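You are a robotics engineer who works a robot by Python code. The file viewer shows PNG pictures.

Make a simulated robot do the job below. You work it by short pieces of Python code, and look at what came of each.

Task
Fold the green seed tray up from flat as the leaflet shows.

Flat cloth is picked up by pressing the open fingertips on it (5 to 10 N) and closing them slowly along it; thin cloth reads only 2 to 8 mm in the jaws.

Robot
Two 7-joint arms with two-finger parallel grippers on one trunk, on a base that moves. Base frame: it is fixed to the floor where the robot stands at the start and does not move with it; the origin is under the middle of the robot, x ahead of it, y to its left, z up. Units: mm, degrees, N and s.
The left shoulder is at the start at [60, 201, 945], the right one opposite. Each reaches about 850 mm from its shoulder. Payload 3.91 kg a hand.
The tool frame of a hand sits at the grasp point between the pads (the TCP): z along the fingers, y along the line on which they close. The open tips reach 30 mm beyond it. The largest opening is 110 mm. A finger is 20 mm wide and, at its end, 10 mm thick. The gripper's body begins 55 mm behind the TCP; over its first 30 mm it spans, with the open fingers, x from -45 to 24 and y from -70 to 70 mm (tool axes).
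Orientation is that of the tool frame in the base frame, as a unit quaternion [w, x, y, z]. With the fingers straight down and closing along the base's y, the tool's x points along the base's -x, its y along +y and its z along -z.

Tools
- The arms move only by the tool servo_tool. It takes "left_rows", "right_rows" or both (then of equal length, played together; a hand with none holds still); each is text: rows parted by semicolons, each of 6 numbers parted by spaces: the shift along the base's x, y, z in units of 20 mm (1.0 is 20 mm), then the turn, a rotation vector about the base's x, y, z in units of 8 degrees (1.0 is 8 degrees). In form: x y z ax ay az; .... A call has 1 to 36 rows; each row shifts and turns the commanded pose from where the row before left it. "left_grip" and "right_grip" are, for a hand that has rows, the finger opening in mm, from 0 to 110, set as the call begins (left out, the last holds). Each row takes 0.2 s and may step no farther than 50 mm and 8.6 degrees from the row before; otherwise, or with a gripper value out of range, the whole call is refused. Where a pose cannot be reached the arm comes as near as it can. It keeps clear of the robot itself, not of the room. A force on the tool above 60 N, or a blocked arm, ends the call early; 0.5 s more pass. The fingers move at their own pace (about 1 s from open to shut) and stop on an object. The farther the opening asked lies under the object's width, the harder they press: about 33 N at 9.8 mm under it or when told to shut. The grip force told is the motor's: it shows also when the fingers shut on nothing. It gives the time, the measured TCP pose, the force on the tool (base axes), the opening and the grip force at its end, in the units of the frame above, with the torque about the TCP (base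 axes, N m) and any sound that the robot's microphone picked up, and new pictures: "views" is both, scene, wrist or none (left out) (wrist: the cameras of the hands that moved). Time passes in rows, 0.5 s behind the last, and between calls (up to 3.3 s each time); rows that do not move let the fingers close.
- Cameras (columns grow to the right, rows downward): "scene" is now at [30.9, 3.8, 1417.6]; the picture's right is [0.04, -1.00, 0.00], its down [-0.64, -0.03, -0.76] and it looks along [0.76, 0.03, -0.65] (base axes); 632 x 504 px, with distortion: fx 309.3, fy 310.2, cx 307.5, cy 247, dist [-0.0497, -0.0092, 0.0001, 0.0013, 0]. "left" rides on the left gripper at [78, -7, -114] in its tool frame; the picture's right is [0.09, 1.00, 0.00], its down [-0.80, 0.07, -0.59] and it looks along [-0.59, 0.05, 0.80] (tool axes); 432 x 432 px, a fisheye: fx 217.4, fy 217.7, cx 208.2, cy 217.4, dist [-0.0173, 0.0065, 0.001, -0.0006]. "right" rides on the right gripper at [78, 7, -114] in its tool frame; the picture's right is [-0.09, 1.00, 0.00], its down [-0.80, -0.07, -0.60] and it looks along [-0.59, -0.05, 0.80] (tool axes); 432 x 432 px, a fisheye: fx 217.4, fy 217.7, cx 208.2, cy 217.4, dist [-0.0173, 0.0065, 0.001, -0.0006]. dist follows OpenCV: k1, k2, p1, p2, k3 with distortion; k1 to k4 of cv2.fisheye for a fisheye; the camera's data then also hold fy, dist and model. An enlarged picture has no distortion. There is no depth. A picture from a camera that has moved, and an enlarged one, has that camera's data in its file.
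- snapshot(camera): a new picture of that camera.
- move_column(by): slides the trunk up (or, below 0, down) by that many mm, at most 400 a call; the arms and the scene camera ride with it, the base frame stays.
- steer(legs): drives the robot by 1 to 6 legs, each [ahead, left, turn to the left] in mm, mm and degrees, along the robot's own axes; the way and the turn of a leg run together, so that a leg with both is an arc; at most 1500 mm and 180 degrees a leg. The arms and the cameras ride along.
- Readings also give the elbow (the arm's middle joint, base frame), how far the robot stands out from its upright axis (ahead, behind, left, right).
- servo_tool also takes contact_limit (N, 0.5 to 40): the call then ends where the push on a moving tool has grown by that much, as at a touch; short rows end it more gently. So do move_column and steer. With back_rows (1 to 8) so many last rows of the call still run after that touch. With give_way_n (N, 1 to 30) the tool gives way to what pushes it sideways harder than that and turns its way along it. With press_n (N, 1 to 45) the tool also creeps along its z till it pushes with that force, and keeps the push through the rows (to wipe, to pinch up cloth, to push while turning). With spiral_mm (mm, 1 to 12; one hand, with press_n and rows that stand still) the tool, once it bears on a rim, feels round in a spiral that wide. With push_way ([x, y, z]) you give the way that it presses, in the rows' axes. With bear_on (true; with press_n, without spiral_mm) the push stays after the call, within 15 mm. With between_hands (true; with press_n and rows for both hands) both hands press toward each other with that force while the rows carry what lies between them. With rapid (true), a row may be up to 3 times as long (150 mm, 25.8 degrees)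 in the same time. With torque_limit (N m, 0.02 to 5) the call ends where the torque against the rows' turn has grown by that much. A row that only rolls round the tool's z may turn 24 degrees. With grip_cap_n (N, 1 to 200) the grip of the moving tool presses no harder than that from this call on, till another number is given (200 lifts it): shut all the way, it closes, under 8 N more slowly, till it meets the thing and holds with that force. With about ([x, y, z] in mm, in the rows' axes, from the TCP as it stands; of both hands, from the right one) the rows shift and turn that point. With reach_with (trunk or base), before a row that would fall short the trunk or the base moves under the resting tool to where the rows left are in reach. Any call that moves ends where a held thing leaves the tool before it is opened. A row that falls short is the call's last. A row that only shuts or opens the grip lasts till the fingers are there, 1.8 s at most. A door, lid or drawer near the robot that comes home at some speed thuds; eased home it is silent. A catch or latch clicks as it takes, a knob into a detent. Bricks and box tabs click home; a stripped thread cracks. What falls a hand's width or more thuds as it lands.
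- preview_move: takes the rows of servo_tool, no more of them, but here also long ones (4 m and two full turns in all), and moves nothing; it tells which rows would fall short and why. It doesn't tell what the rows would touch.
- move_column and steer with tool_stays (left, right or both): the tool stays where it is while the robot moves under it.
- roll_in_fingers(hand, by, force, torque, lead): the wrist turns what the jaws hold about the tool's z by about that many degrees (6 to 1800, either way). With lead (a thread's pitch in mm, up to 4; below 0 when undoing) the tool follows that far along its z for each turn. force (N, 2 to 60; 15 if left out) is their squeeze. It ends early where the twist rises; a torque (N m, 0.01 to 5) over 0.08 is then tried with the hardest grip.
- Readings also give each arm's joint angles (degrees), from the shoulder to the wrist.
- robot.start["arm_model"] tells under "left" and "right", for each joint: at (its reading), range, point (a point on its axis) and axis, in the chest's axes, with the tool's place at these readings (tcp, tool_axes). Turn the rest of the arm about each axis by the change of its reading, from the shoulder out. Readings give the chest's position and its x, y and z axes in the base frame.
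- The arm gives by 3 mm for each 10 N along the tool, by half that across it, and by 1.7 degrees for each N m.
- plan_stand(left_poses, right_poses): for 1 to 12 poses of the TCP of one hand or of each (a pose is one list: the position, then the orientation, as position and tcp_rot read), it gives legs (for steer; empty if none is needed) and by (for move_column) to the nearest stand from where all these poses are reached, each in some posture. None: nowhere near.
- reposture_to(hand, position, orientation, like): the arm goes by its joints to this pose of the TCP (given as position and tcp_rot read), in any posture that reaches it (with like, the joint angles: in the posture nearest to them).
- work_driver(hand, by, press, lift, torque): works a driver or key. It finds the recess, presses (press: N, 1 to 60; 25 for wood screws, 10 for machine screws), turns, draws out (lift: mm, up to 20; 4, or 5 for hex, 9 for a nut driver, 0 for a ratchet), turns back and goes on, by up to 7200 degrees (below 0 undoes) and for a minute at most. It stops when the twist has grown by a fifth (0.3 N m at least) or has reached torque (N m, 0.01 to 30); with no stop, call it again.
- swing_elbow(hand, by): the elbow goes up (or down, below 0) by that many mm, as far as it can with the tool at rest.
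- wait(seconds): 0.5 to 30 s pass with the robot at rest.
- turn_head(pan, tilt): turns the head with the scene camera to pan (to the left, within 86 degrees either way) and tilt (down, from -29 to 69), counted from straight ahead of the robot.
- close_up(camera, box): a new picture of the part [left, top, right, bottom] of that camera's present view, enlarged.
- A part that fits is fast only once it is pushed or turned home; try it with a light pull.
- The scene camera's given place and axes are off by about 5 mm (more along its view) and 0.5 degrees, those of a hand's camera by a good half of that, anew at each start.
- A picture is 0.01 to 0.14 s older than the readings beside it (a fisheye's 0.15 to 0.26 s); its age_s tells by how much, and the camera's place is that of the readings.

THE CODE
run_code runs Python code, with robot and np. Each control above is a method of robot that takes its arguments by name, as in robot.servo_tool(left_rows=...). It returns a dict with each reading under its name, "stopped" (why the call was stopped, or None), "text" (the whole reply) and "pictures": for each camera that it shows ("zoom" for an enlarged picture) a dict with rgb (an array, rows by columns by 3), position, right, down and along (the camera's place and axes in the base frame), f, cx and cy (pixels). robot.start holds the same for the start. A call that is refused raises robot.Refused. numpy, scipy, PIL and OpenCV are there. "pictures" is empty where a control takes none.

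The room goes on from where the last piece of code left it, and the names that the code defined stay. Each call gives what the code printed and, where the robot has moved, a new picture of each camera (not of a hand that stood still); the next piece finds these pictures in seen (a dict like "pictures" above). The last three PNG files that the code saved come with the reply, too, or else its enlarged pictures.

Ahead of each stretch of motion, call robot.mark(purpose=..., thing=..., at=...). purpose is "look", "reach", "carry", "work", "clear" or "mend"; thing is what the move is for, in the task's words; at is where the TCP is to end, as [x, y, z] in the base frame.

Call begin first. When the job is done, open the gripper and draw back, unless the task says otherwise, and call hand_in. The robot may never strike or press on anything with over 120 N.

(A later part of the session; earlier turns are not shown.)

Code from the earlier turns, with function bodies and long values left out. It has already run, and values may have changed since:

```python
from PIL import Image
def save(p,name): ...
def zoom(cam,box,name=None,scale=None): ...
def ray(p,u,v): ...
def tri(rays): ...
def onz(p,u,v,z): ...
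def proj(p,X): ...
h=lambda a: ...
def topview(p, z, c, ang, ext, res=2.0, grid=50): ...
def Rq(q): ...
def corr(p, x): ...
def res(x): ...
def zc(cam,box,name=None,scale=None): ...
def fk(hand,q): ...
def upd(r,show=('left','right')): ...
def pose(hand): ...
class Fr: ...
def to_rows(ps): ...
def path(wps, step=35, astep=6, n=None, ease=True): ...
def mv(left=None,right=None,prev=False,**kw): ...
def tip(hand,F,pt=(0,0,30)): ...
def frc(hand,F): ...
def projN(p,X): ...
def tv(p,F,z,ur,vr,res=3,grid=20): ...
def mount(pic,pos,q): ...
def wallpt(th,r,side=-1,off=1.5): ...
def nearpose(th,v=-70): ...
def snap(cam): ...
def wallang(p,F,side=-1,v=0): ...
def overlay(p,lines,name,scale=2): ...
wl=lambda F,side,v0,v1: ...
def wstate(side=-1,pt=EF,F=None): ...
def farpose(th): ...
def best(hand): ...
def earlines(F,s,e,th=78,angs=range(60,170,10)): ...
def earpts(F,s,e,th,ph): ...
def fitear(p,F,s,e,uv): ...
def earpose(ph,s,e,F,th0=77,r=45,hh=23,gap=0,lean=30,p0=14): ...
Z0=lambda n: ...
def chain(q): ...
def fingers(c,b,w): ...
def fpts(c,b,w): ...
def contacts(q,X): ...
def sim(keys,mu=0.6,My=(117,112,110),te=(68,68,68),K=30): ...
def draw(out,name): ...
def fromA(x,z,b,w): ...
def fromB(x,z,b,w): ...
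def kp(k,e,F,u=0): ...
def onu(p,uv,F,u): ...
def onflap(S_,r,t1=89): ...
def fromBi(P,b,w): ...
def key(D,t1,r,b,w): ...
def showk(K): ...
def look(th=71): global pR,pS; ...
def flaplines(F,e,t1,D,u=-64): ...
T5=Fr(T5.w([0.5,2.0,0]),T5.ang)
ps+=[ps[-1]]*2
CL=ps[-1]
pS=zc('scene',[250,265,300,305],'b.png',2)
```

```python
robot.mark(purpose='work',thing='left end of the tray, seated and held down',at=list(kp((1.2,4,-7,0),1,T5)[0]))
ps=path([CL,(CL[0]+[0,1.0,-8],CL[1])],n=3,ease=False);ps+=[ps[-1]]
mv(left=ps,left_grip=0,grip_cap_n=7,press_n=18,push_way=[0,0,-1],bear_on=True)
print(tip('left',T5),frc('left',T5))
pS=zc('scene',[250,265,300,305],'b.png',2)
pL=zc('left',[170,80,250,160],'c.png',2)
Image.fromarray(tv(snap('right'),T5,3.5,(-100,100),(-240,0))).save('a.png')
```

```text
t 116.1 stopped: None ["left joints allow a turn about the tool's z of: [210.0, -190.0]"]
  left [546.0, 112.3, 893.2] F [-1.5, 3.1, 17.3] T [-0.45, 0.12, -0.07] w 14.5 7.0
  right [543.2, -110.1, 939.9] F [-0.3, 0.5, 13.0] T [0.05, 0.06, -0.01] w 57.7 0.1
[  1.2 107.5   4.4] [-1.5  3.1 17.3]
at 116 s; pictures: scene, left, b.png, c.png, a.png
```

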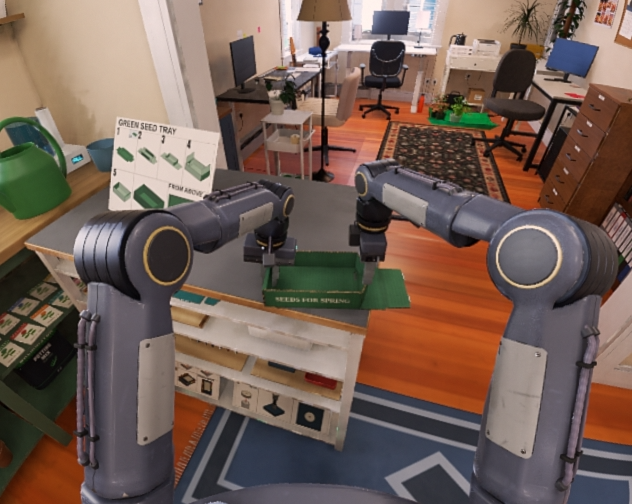

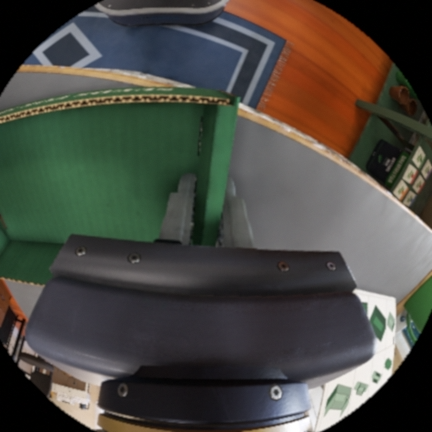

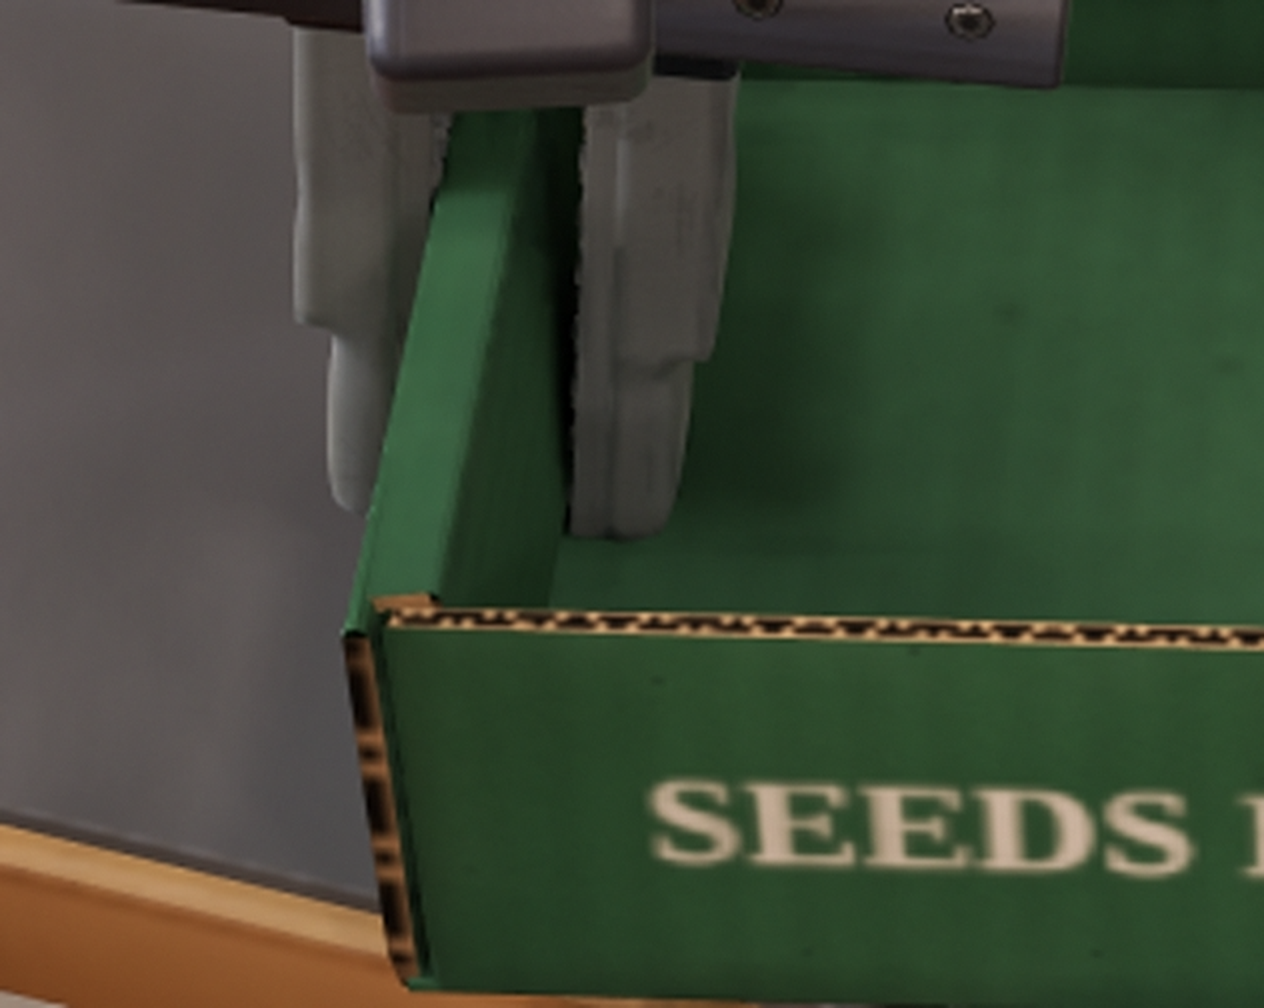

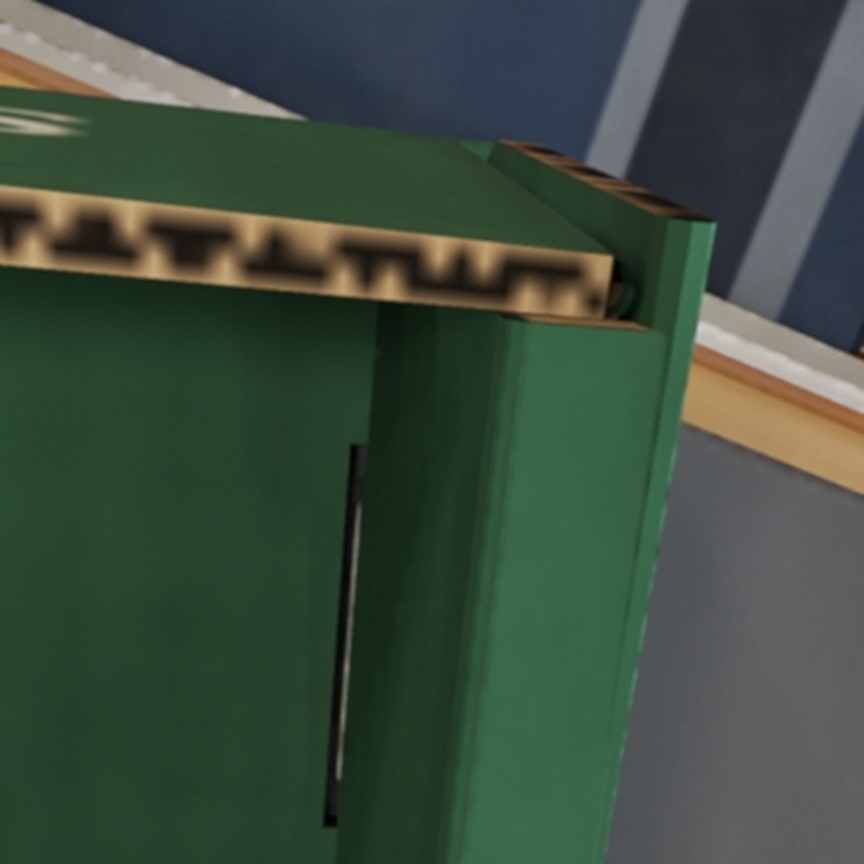

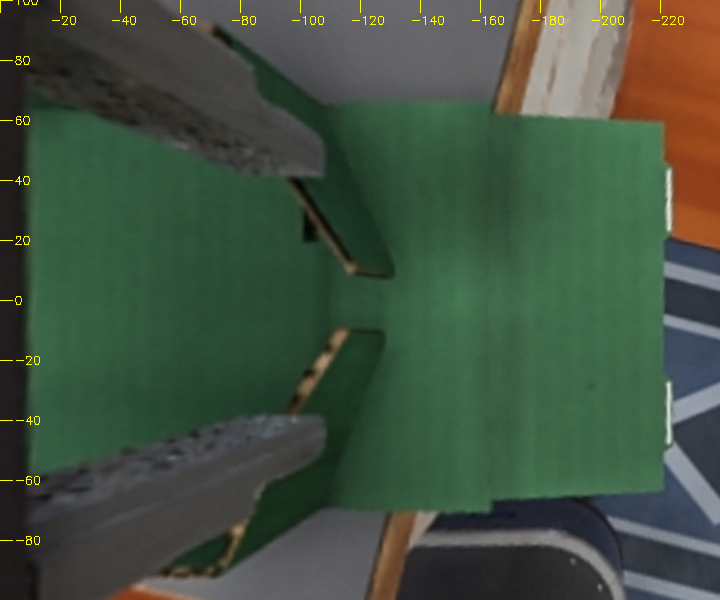

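```python
W=55
KR=[fromB(x,z,50,W) for x,z in [(-98,-18),(-98,7),(-95,30),(-86,52),(-70,72),(-50,87),(-27,98),(-3,103)]]+[fromB(*onflap(20,45,90),48,W)]
CR=best('right');CR=(CR[0]+[0,0,-4],CR[1])
g=kp(KR[0],-1,T5)
robot.mark(purpose='reach',thing='right end flap of the tray',at=list(g[0]))
pa=path([CR,T5.pose((0,-118,68),0,0,88),T5.pose((0,-170,76),0,18,55),T5.pose((0,-238,48),0,44,10),T5.pose((0,-259,0),0,50,0)],step=25,astep=7)
pb=path([pa[-1],T5.pose((0,-257,-30),0,50),T5.pose((0,-248,-43),0,50),g],n=5)
ps=pa+pb[1:]
mv(right=ps+path([kp(k,-1,T5) for k in KR],n=8)[1:],prev=True)
mv(right=ps,right_grip=W);CR=(best('right')[0],g[1])
print(tip('right',T5),T5.l(g[0]+g[1].apply([0,0,30])),frc('right',T5))
pS=zc('scene',[245,215,465,355]);overlay(pS,earlines(T5,-1,-1,86,(80,))+earlines(T5,1,-1,86,(76,))+[(t,[T5.w(wallpt(t,53.5,-1,0)+[0,v,0]) for v in (10,0)]) for t in (70,80,90)],'a.png')
pR=zc('right',[100,70,340,310],'b.png',2)
```

```text
every row is in reach
t 122.2 stopped: None ["right joints allow a turn about the tool's z of: [220.0, -190.0]"]
  left [546.2, 112.2, 893.1] F [-2.6, 3.7, 17.3] T [-0.48, 0.02, -0.07] w 14.5 6.4
  right [540.2, -245.0, 831.4] F [-0.8, 0.2, -0.2] T [0.0, -0.01, -0.02] w 54.8 0.1
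[  -0.  -230.   -46.6] [   0.  -229.7  -45.5] [-0.8  0.2 -0.2]
at 122 s; pictures: scene, right, a.png, b.png
```

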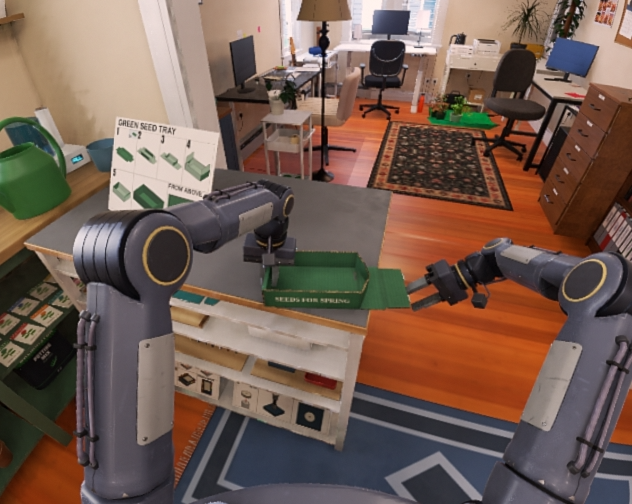

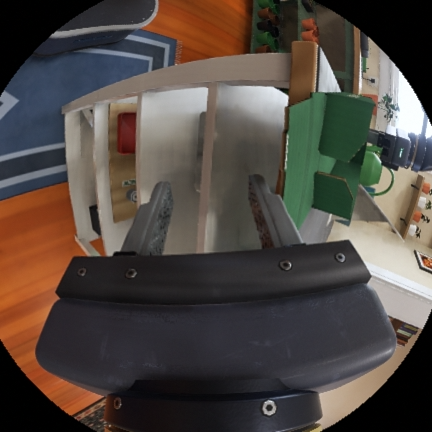

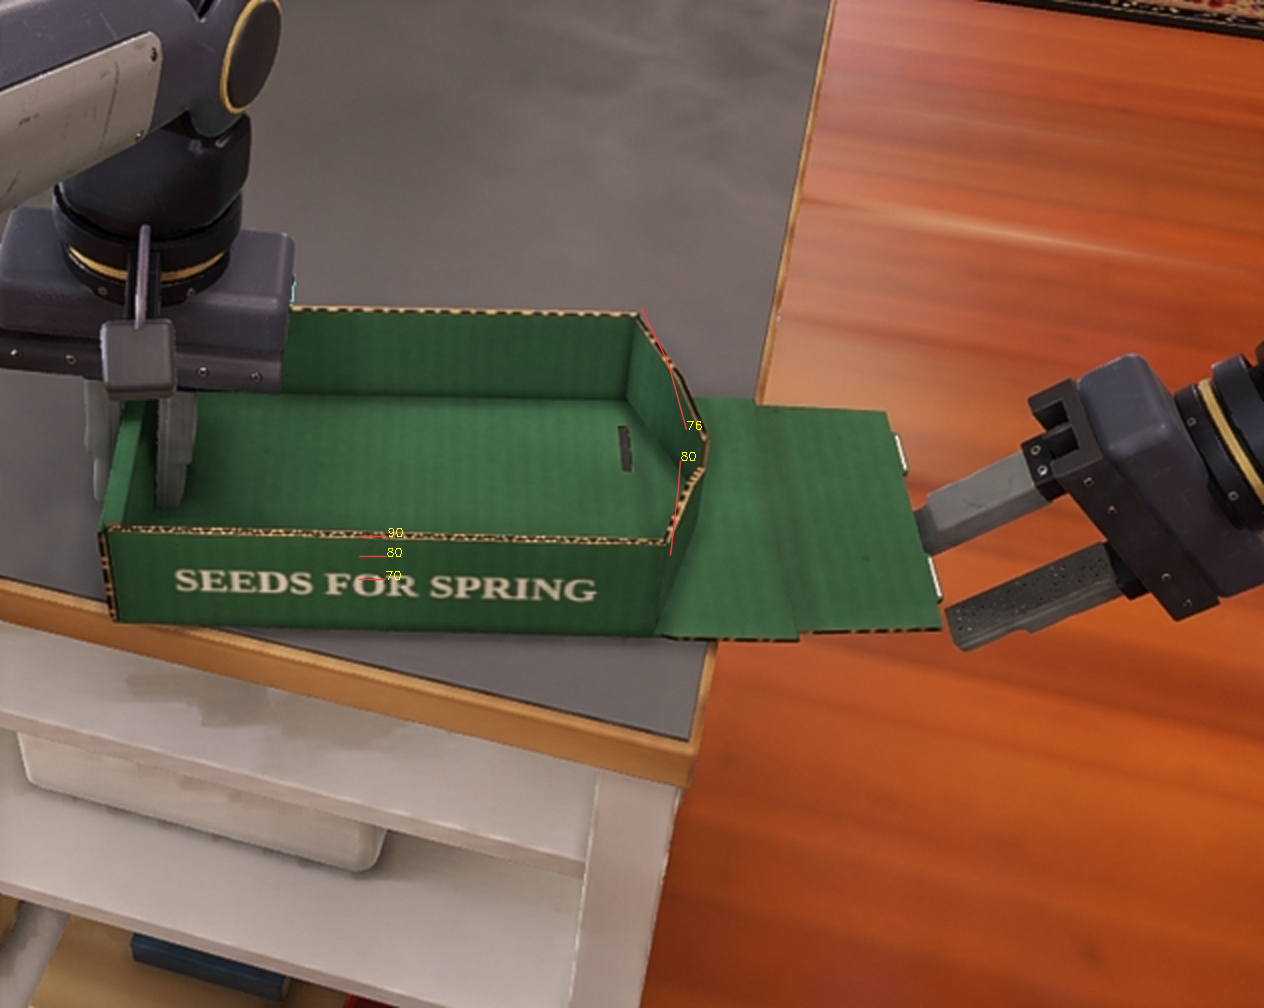

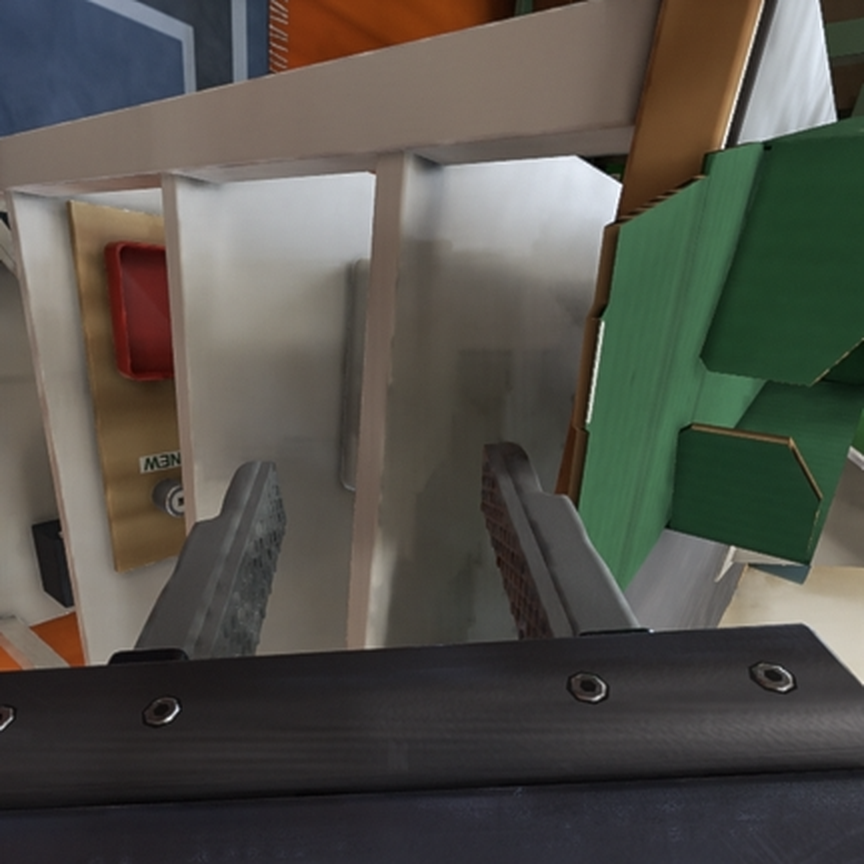

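```python
pS=zc('scene',[340,245,400,315]);overlay(pS,earlines(T5,-1,-1,90,(60,70,80))+earlines(T5,1,-1,90,(60,70,80)),'a.png')
pR=zc('right',[270,90,390,230],'b.png',2)
pL=zc('left',[0,130,90,290],'c.png',2)
```

```text
at 122 s; pictures: a.png, b.png, c.png
```

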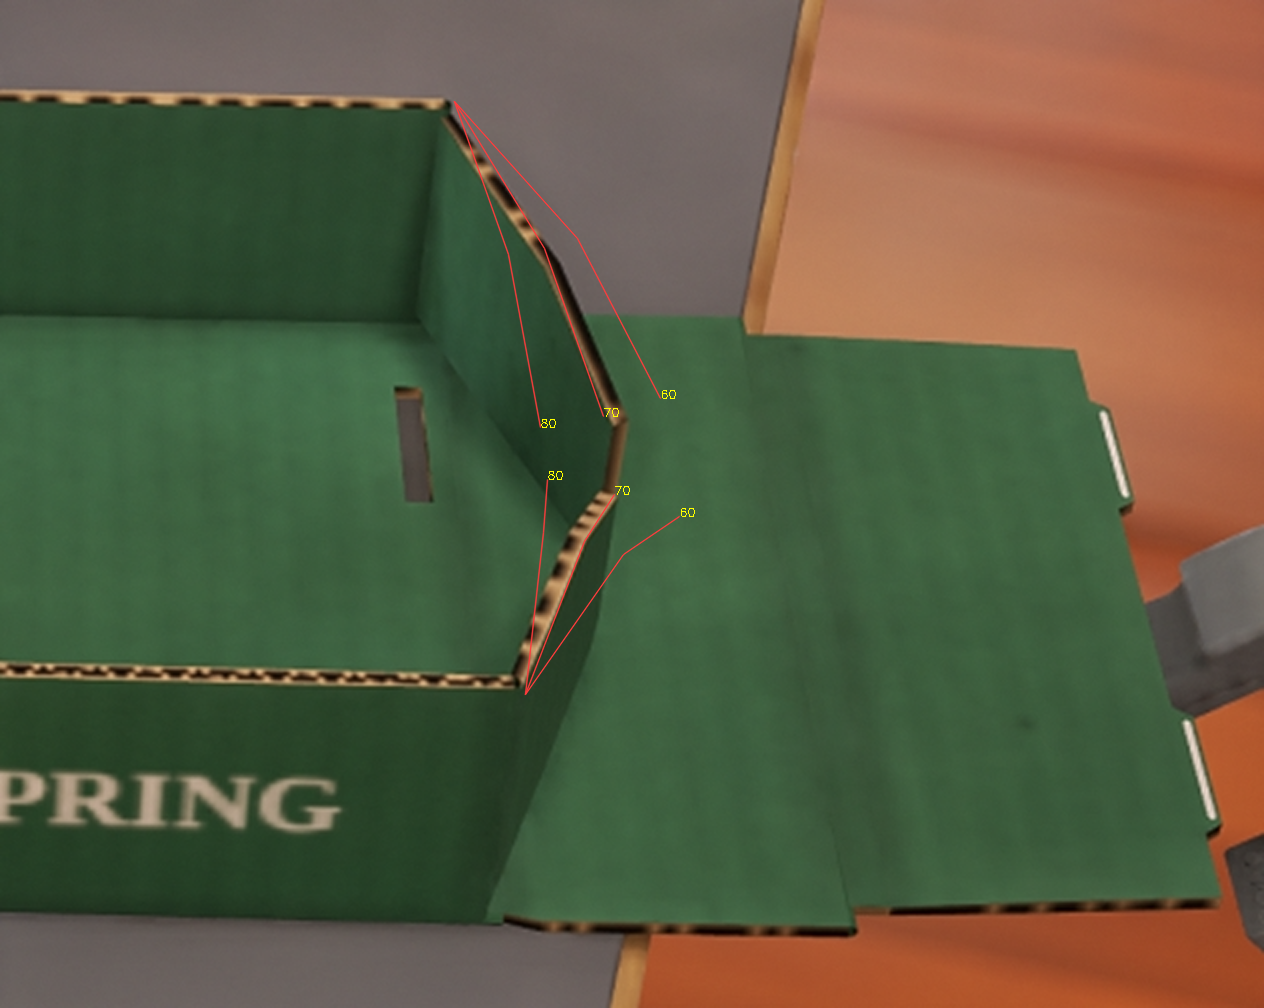

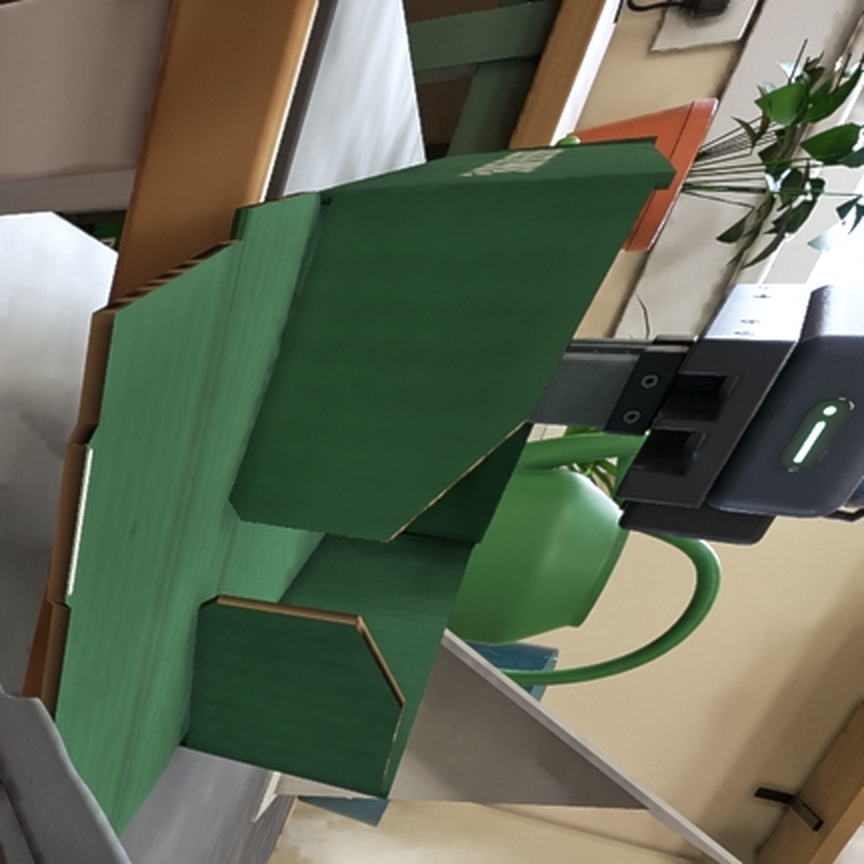

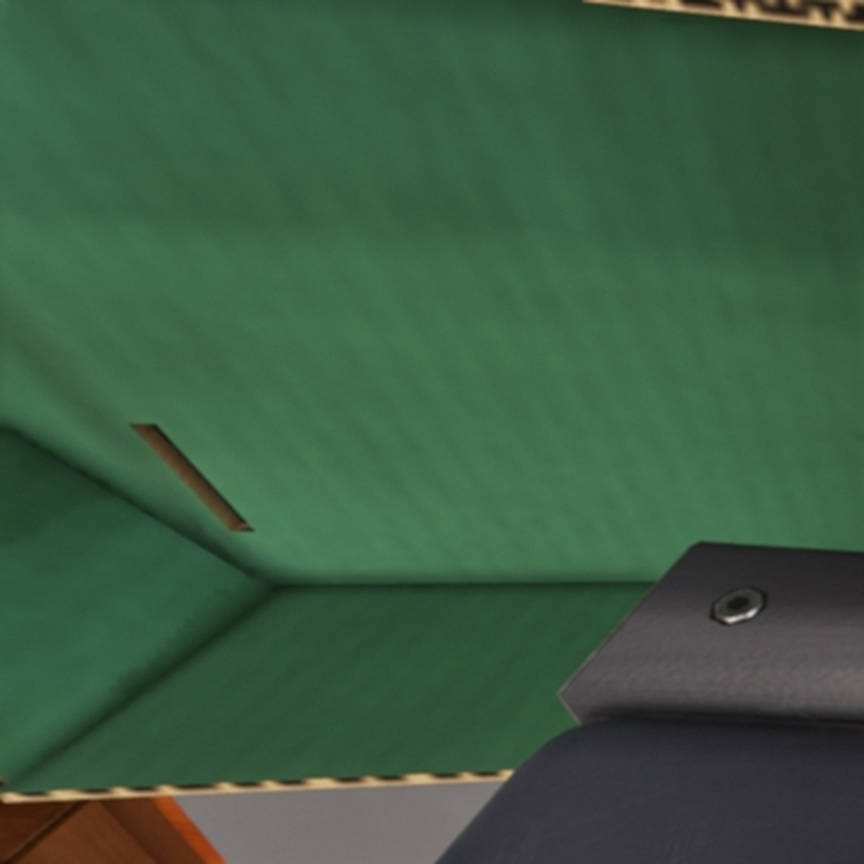

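```python
T5=Fr(T5.w([0,0.7,0]),T5.ang)
def ear2(ph,s,gap=0,r=45,hh=23,e=-1,lean=30):
    f=np.radians(ph);m=np.array([-s,0,0.]);ev=np.array([0,e,0.]);d=np.cos(f)*ev+np.sin(f)*m;n=np.sin(f)*ev-np.cos(f)*m
    Rl=T5.R.inv()*T5.rot(0,lean);sup=max(-n@Rl.apply([i*9,j*9,0]) for i in(-1,1) for j in(-1,1))
    return T5.pose(np.array([s*67,e*105.5,2+hh])+r*d+(1.5+sup+gap)*n,0,lean)
robot.mark(purpose='mend',thing='far right ear of the tray',at=list(ear2(162,1)[0]))
pa=path([CR,T5.pose((0,-250,-38),0,50),T5.pose((0,-250,0),0,48),T5.pose((5,-225,30),0,43),T5.pose((18,-175,30),0,34),ear2(66,1,gap=5)],step=22)
pb=path([pa[-1]]+[ear2(t,1) for t in list(range(80,151,10))+[162]],step=12)
ps=pa+pb[1:]
mv(right=ps,prev=True)
mv(right=ps,right_grip=0);CR=ps[-1]
print(tip('right',T5),T5.l(CR[0]+CR[1].apply([0,0,30])),frc('right',T5))
pS=zc('scene',[310,235,400,315]);overlay(pS,earlines(T5,1,-1,90,(140,160,180)),'a.png')
pR=zc('right',[130,90,330,290]);overlay(pR,earlines(T5,1,-1,90,(140,160,180)),'b.png')
```

```text
every row is in reach
t 127.1 stopped: None ["right joints allow a turn about the tool's z of: [190.0, -210.0]"]
  left [546.3, 112.1, 893.1] F [-1.7, 2.4, 17.7] T [-0.47, 0.05, -0.08] w 14.4 6.0
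  right [583.1, -73.5, 908.3] F [-0.7, -0.6, 0.3] T [-0.03, -0.01, 0.01] w 0.0 20.3
[ 40.6 -66.5  23.5] [ 41.2 -66.6  25. ] [-0.7 -0.6  0.3]
at 127 s; pictures: scene, right, a.png, b.png
```

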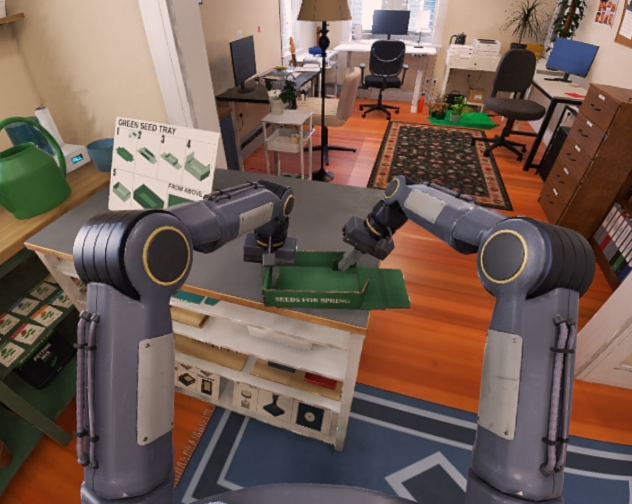

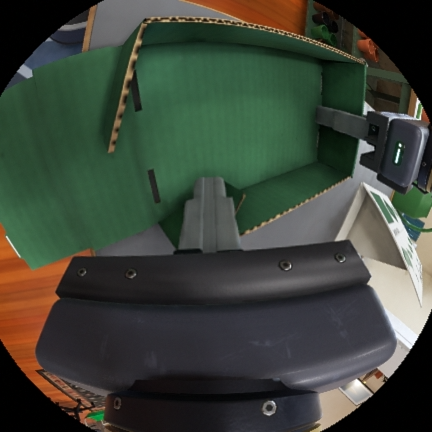

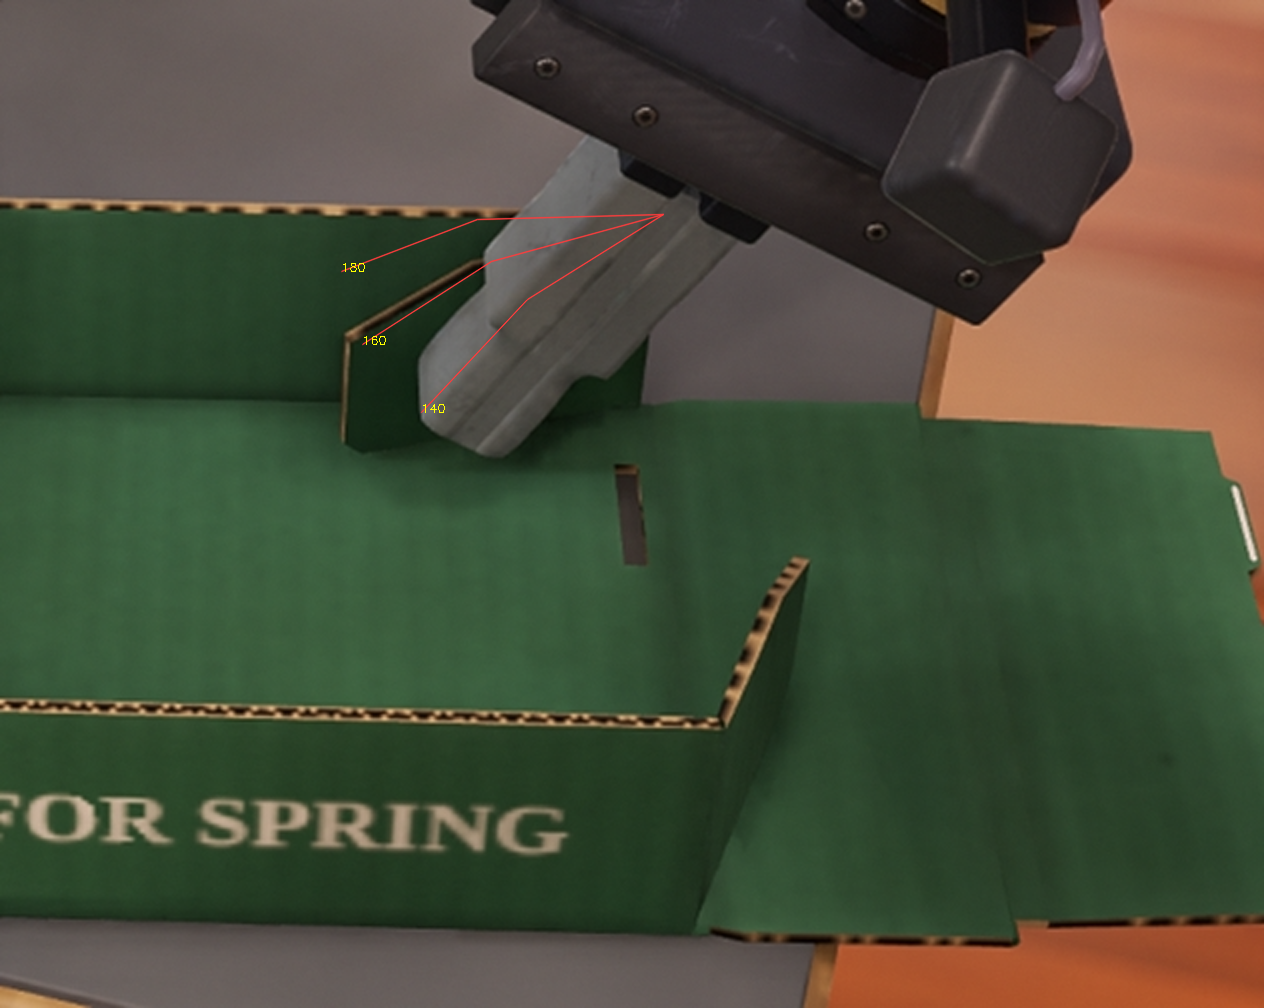

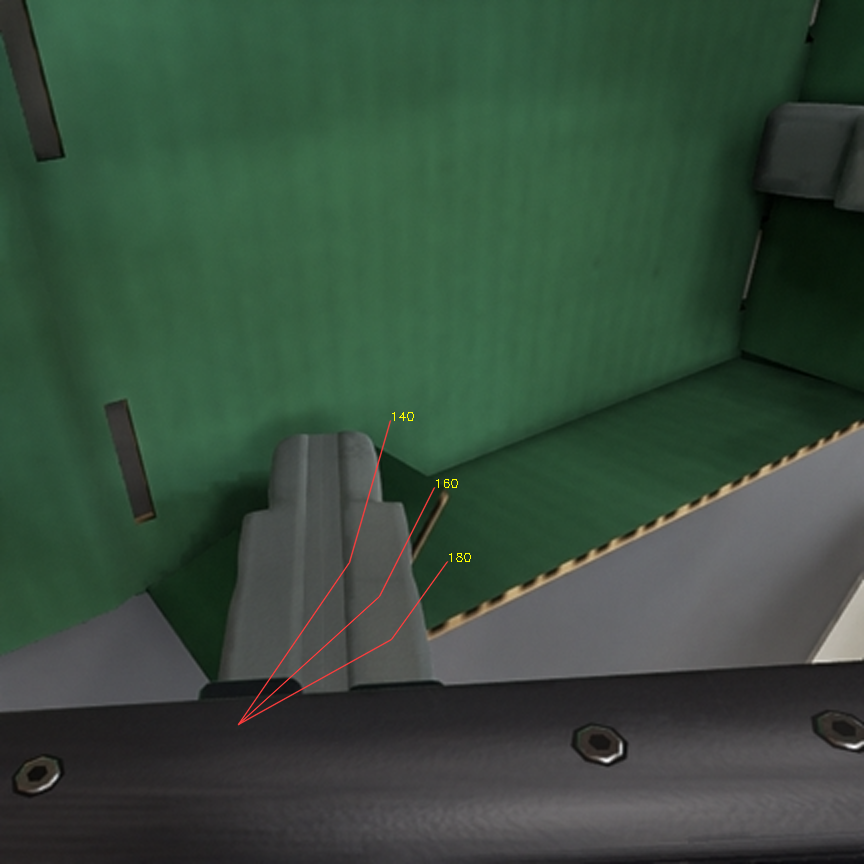

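```python
pR=zc('right',[295,60,365,175],'c.png',2)
robot.mark(purpose='mend',thing='near right ear of the tray',at=list(ear2(162,-1)[0]))
pa=path([CR]+[ear2(t,1) for t in (145,125,105,88,75)]+[T5.pose((10,-146,25),0,30),T5.pose((-15,-146,25),0,30),ear2(69,-1,gap=3)],step=18)
pb=path([pa[-1]]+[ear2(t,-1) for t in list(range(80,151,10))+[162]],step=12)
ps=pa+pb[1:]
mv(right=ps);CR=ps[-1]
print(tip('right',T5),T5.l(CR[0]+CR[1].apply([0,0,30])),frc('right',T5))
pS=zc('scene',[310,235,400,315]);overlay(pS,earlines(T5,-1,-1,90,(140,160,180))+earlines(T5,1,-1,90,(80,90)),'a.png')
```

```text
t 131.9 stopped: None ["right joints allow a turn about the tool's z of: [200.0, -230.0]"]
  left [546.4, 112.1, 893.1] F [-3.0, 2.5, 18.8] T [-0.49, 0.22, -0.08] w 14.4 6.6
  right [501.2, -73.4, 908.8] F [0.4, -0.1, 0.1] T [-0.03, -0.02, -0.05] w 0.0 19.5
[-41.2 -67.6  24. ] [-41.2 -66.6  25. ] [ 0.4 -0.1  0.1]
at 132 s; pictures: scene, right, c.png, a.png
```

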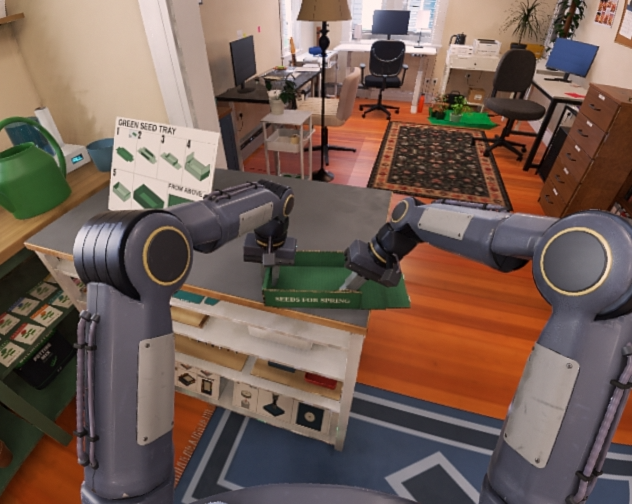

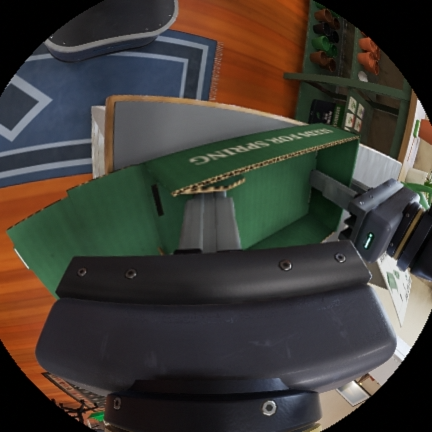

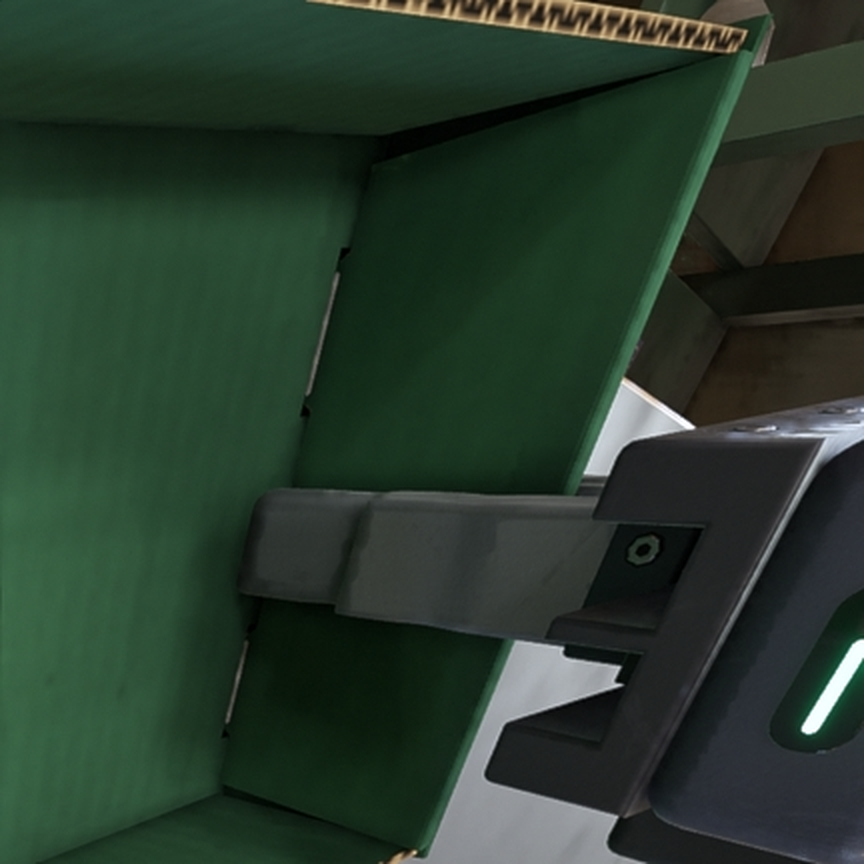

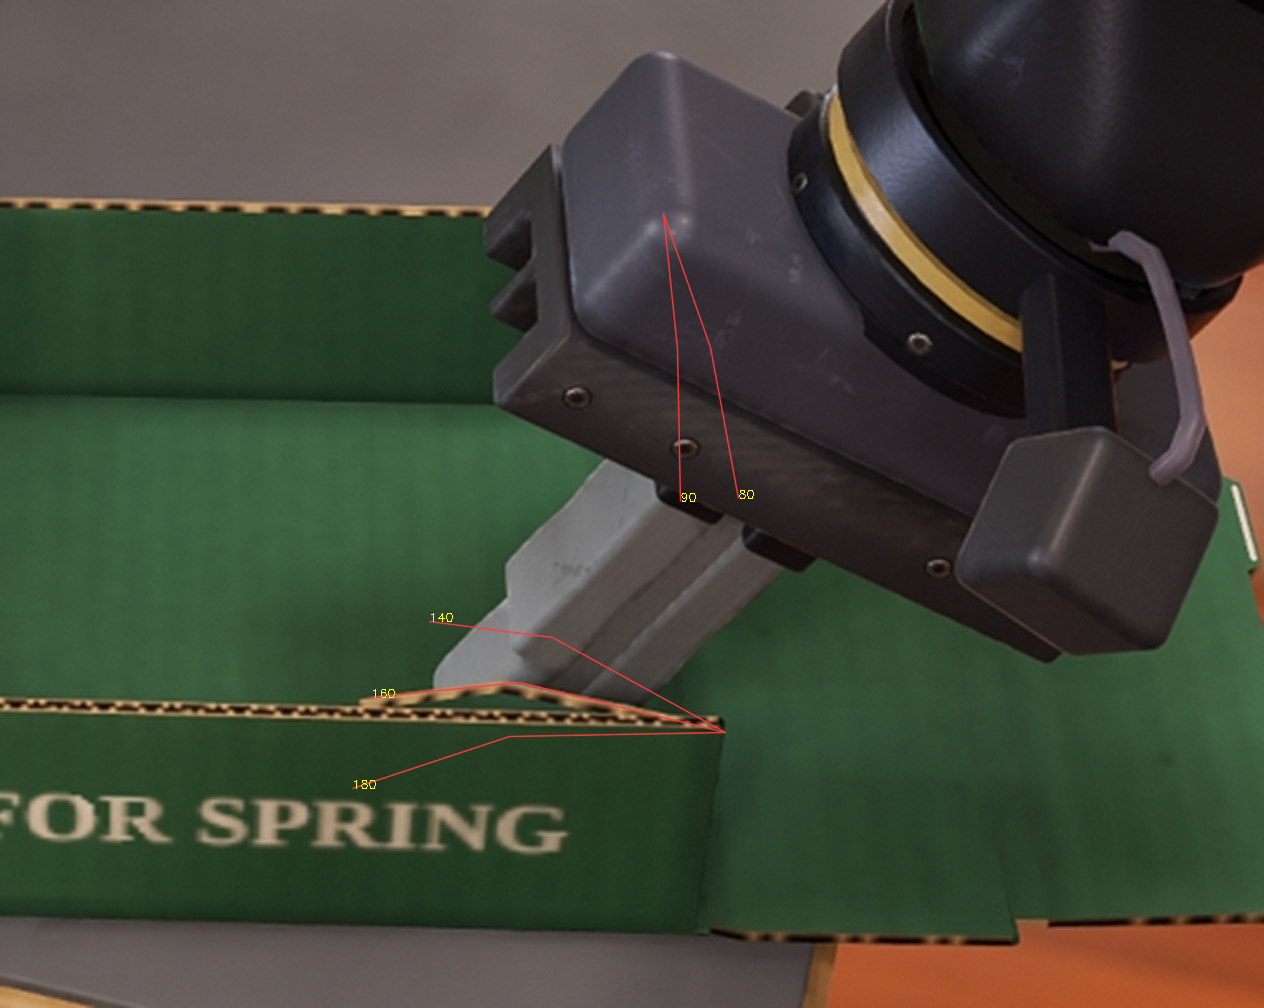

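```python
g=kp(KR[0],-1,T5)
robot.mark(purpose='reach',thing='right end flap of the tray',at=list(g[0]))
ps=path([CR]+[ear2(t,-1) for t in (145,125,105,88,75)]+[T5.pose((-12,-170,40),0,37)],step=16)
mv(right=ps);CR=(best('right')[0],ps[-1][1])
pS=zc('scene',[320,235,410,315]);overlay(pS,earlines(T5,-1,-1,90,(80,90,100))+earlines(T5,1,-1,90,(80,90,100)),'a.png')
```

```text
t 134.1 stopped: None ["right joints allow a turn about the tool's z of: [200.0, -210.0]"]
  left [546.4, 112.0, 893.0] F [-2.4, 3.1, 17.9] T [-0.5, 0.05, -0.11] w 14.4 5.9
  right [528.9, -180.1, 923.6] F [-0.5, -1.1, 0.6] T [0.0, 0.01, -0.01] w 0.0 20.4
at 134 s; pictures: scene, right, a.png
```

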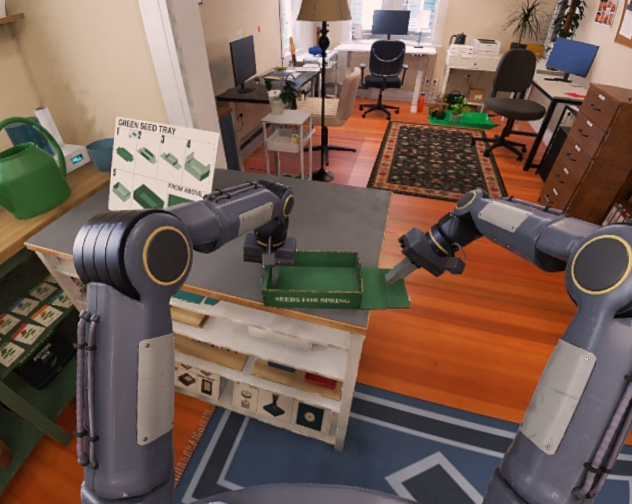

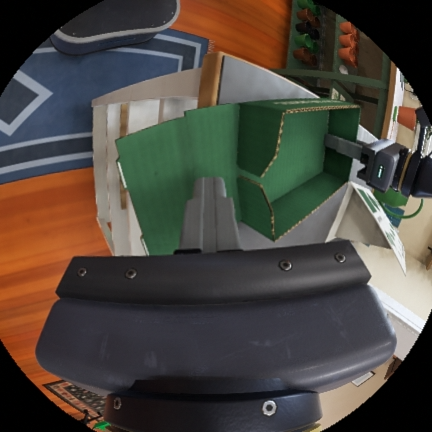

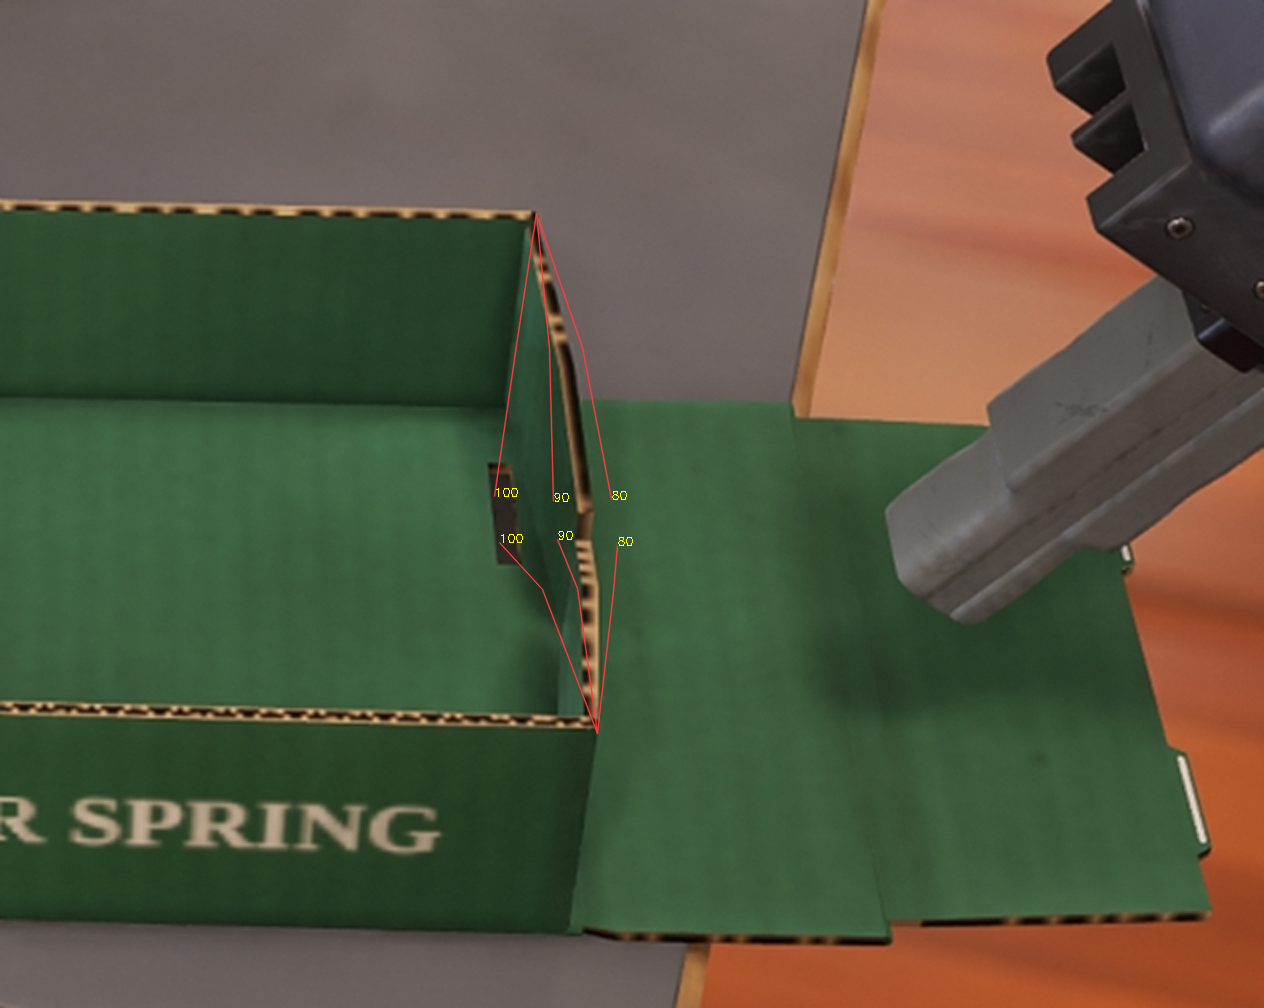

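```python
pa=path([CR,T5.pose((-3,-238,42),0,47),T5.pose((0,-259,0),0,50)],step=22)
pb=path([pa[-1],T5.pose((0,-257,-30),0,50),T5.pose((0,-248,-43),0,50),g],n=5)
ps=path([CR,T5.pose((-3,-238,42),0,47),T5.pose((0,-259,0),0,50),T5.pose((0,-257,-30),0,50),T5.pose((0,-248,-43),0,50),g],step=16)
mv(right=ps,right_grip=W);CR=(best('right')[0],g[1])
print(tip('right',T5),frc('right',T5))
ps=path([CR]+[kp(k,-1,T5) for k in KR[1:]],step=13)
robot.mark(purpose='work',thing='right end wall of the tray',at=list(ps[-1][0]))
mv(right=ps);CR=ps[-1]
print(tip('right',T5),T5.l(CR[0]+CR[1].apply([0,0,30])),frc('right',T5))
pS=zc('scene',[250,215,410,330]);overlay(pS,flaplines(T5,-1,90,20),'a.png')
pL=zc('left',[0,70,130,290],'c.png',2)
```

```text
t 137.5 stopped: None ["right joints allow a turn about the tool's z of: [220.0, -190.0]"]
  left [546.5, 112.0, 893.0] F [0.0, 3.8, 19.7] T [-0.49, 0.26, -0.08] w 14.1 5.8
  right [540.9, -242.3, 832.4] F [0.1, -0.7, 0.0] T [0.01, -0.02, 0.02] w 54.6 0.1
[   0.7 -228.   -45.7] [ 0.1 -0.7  0. ]
t 141.7 stopped: None ["right joints allow a turn about the tool's z of: [200.0, -210.0]"]
  left [546.5, 111.9, 893.0] F [-0.5, 4.5, 17.9] T [-0.48, -0.06, -0.09] w 14.1 6.2
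  right [540.7, -131.4, 957.6] F [1.0, -0.8, 0.5] T [0.0, 0.01, -0.07] w 54.4 0.0
[  -0.9 -117.8   78.7] [   0.  -117.4   77.5] [ 1.  -0.8  0.5]
at 142 s; pictures: scene, right, a.png, c.png
```

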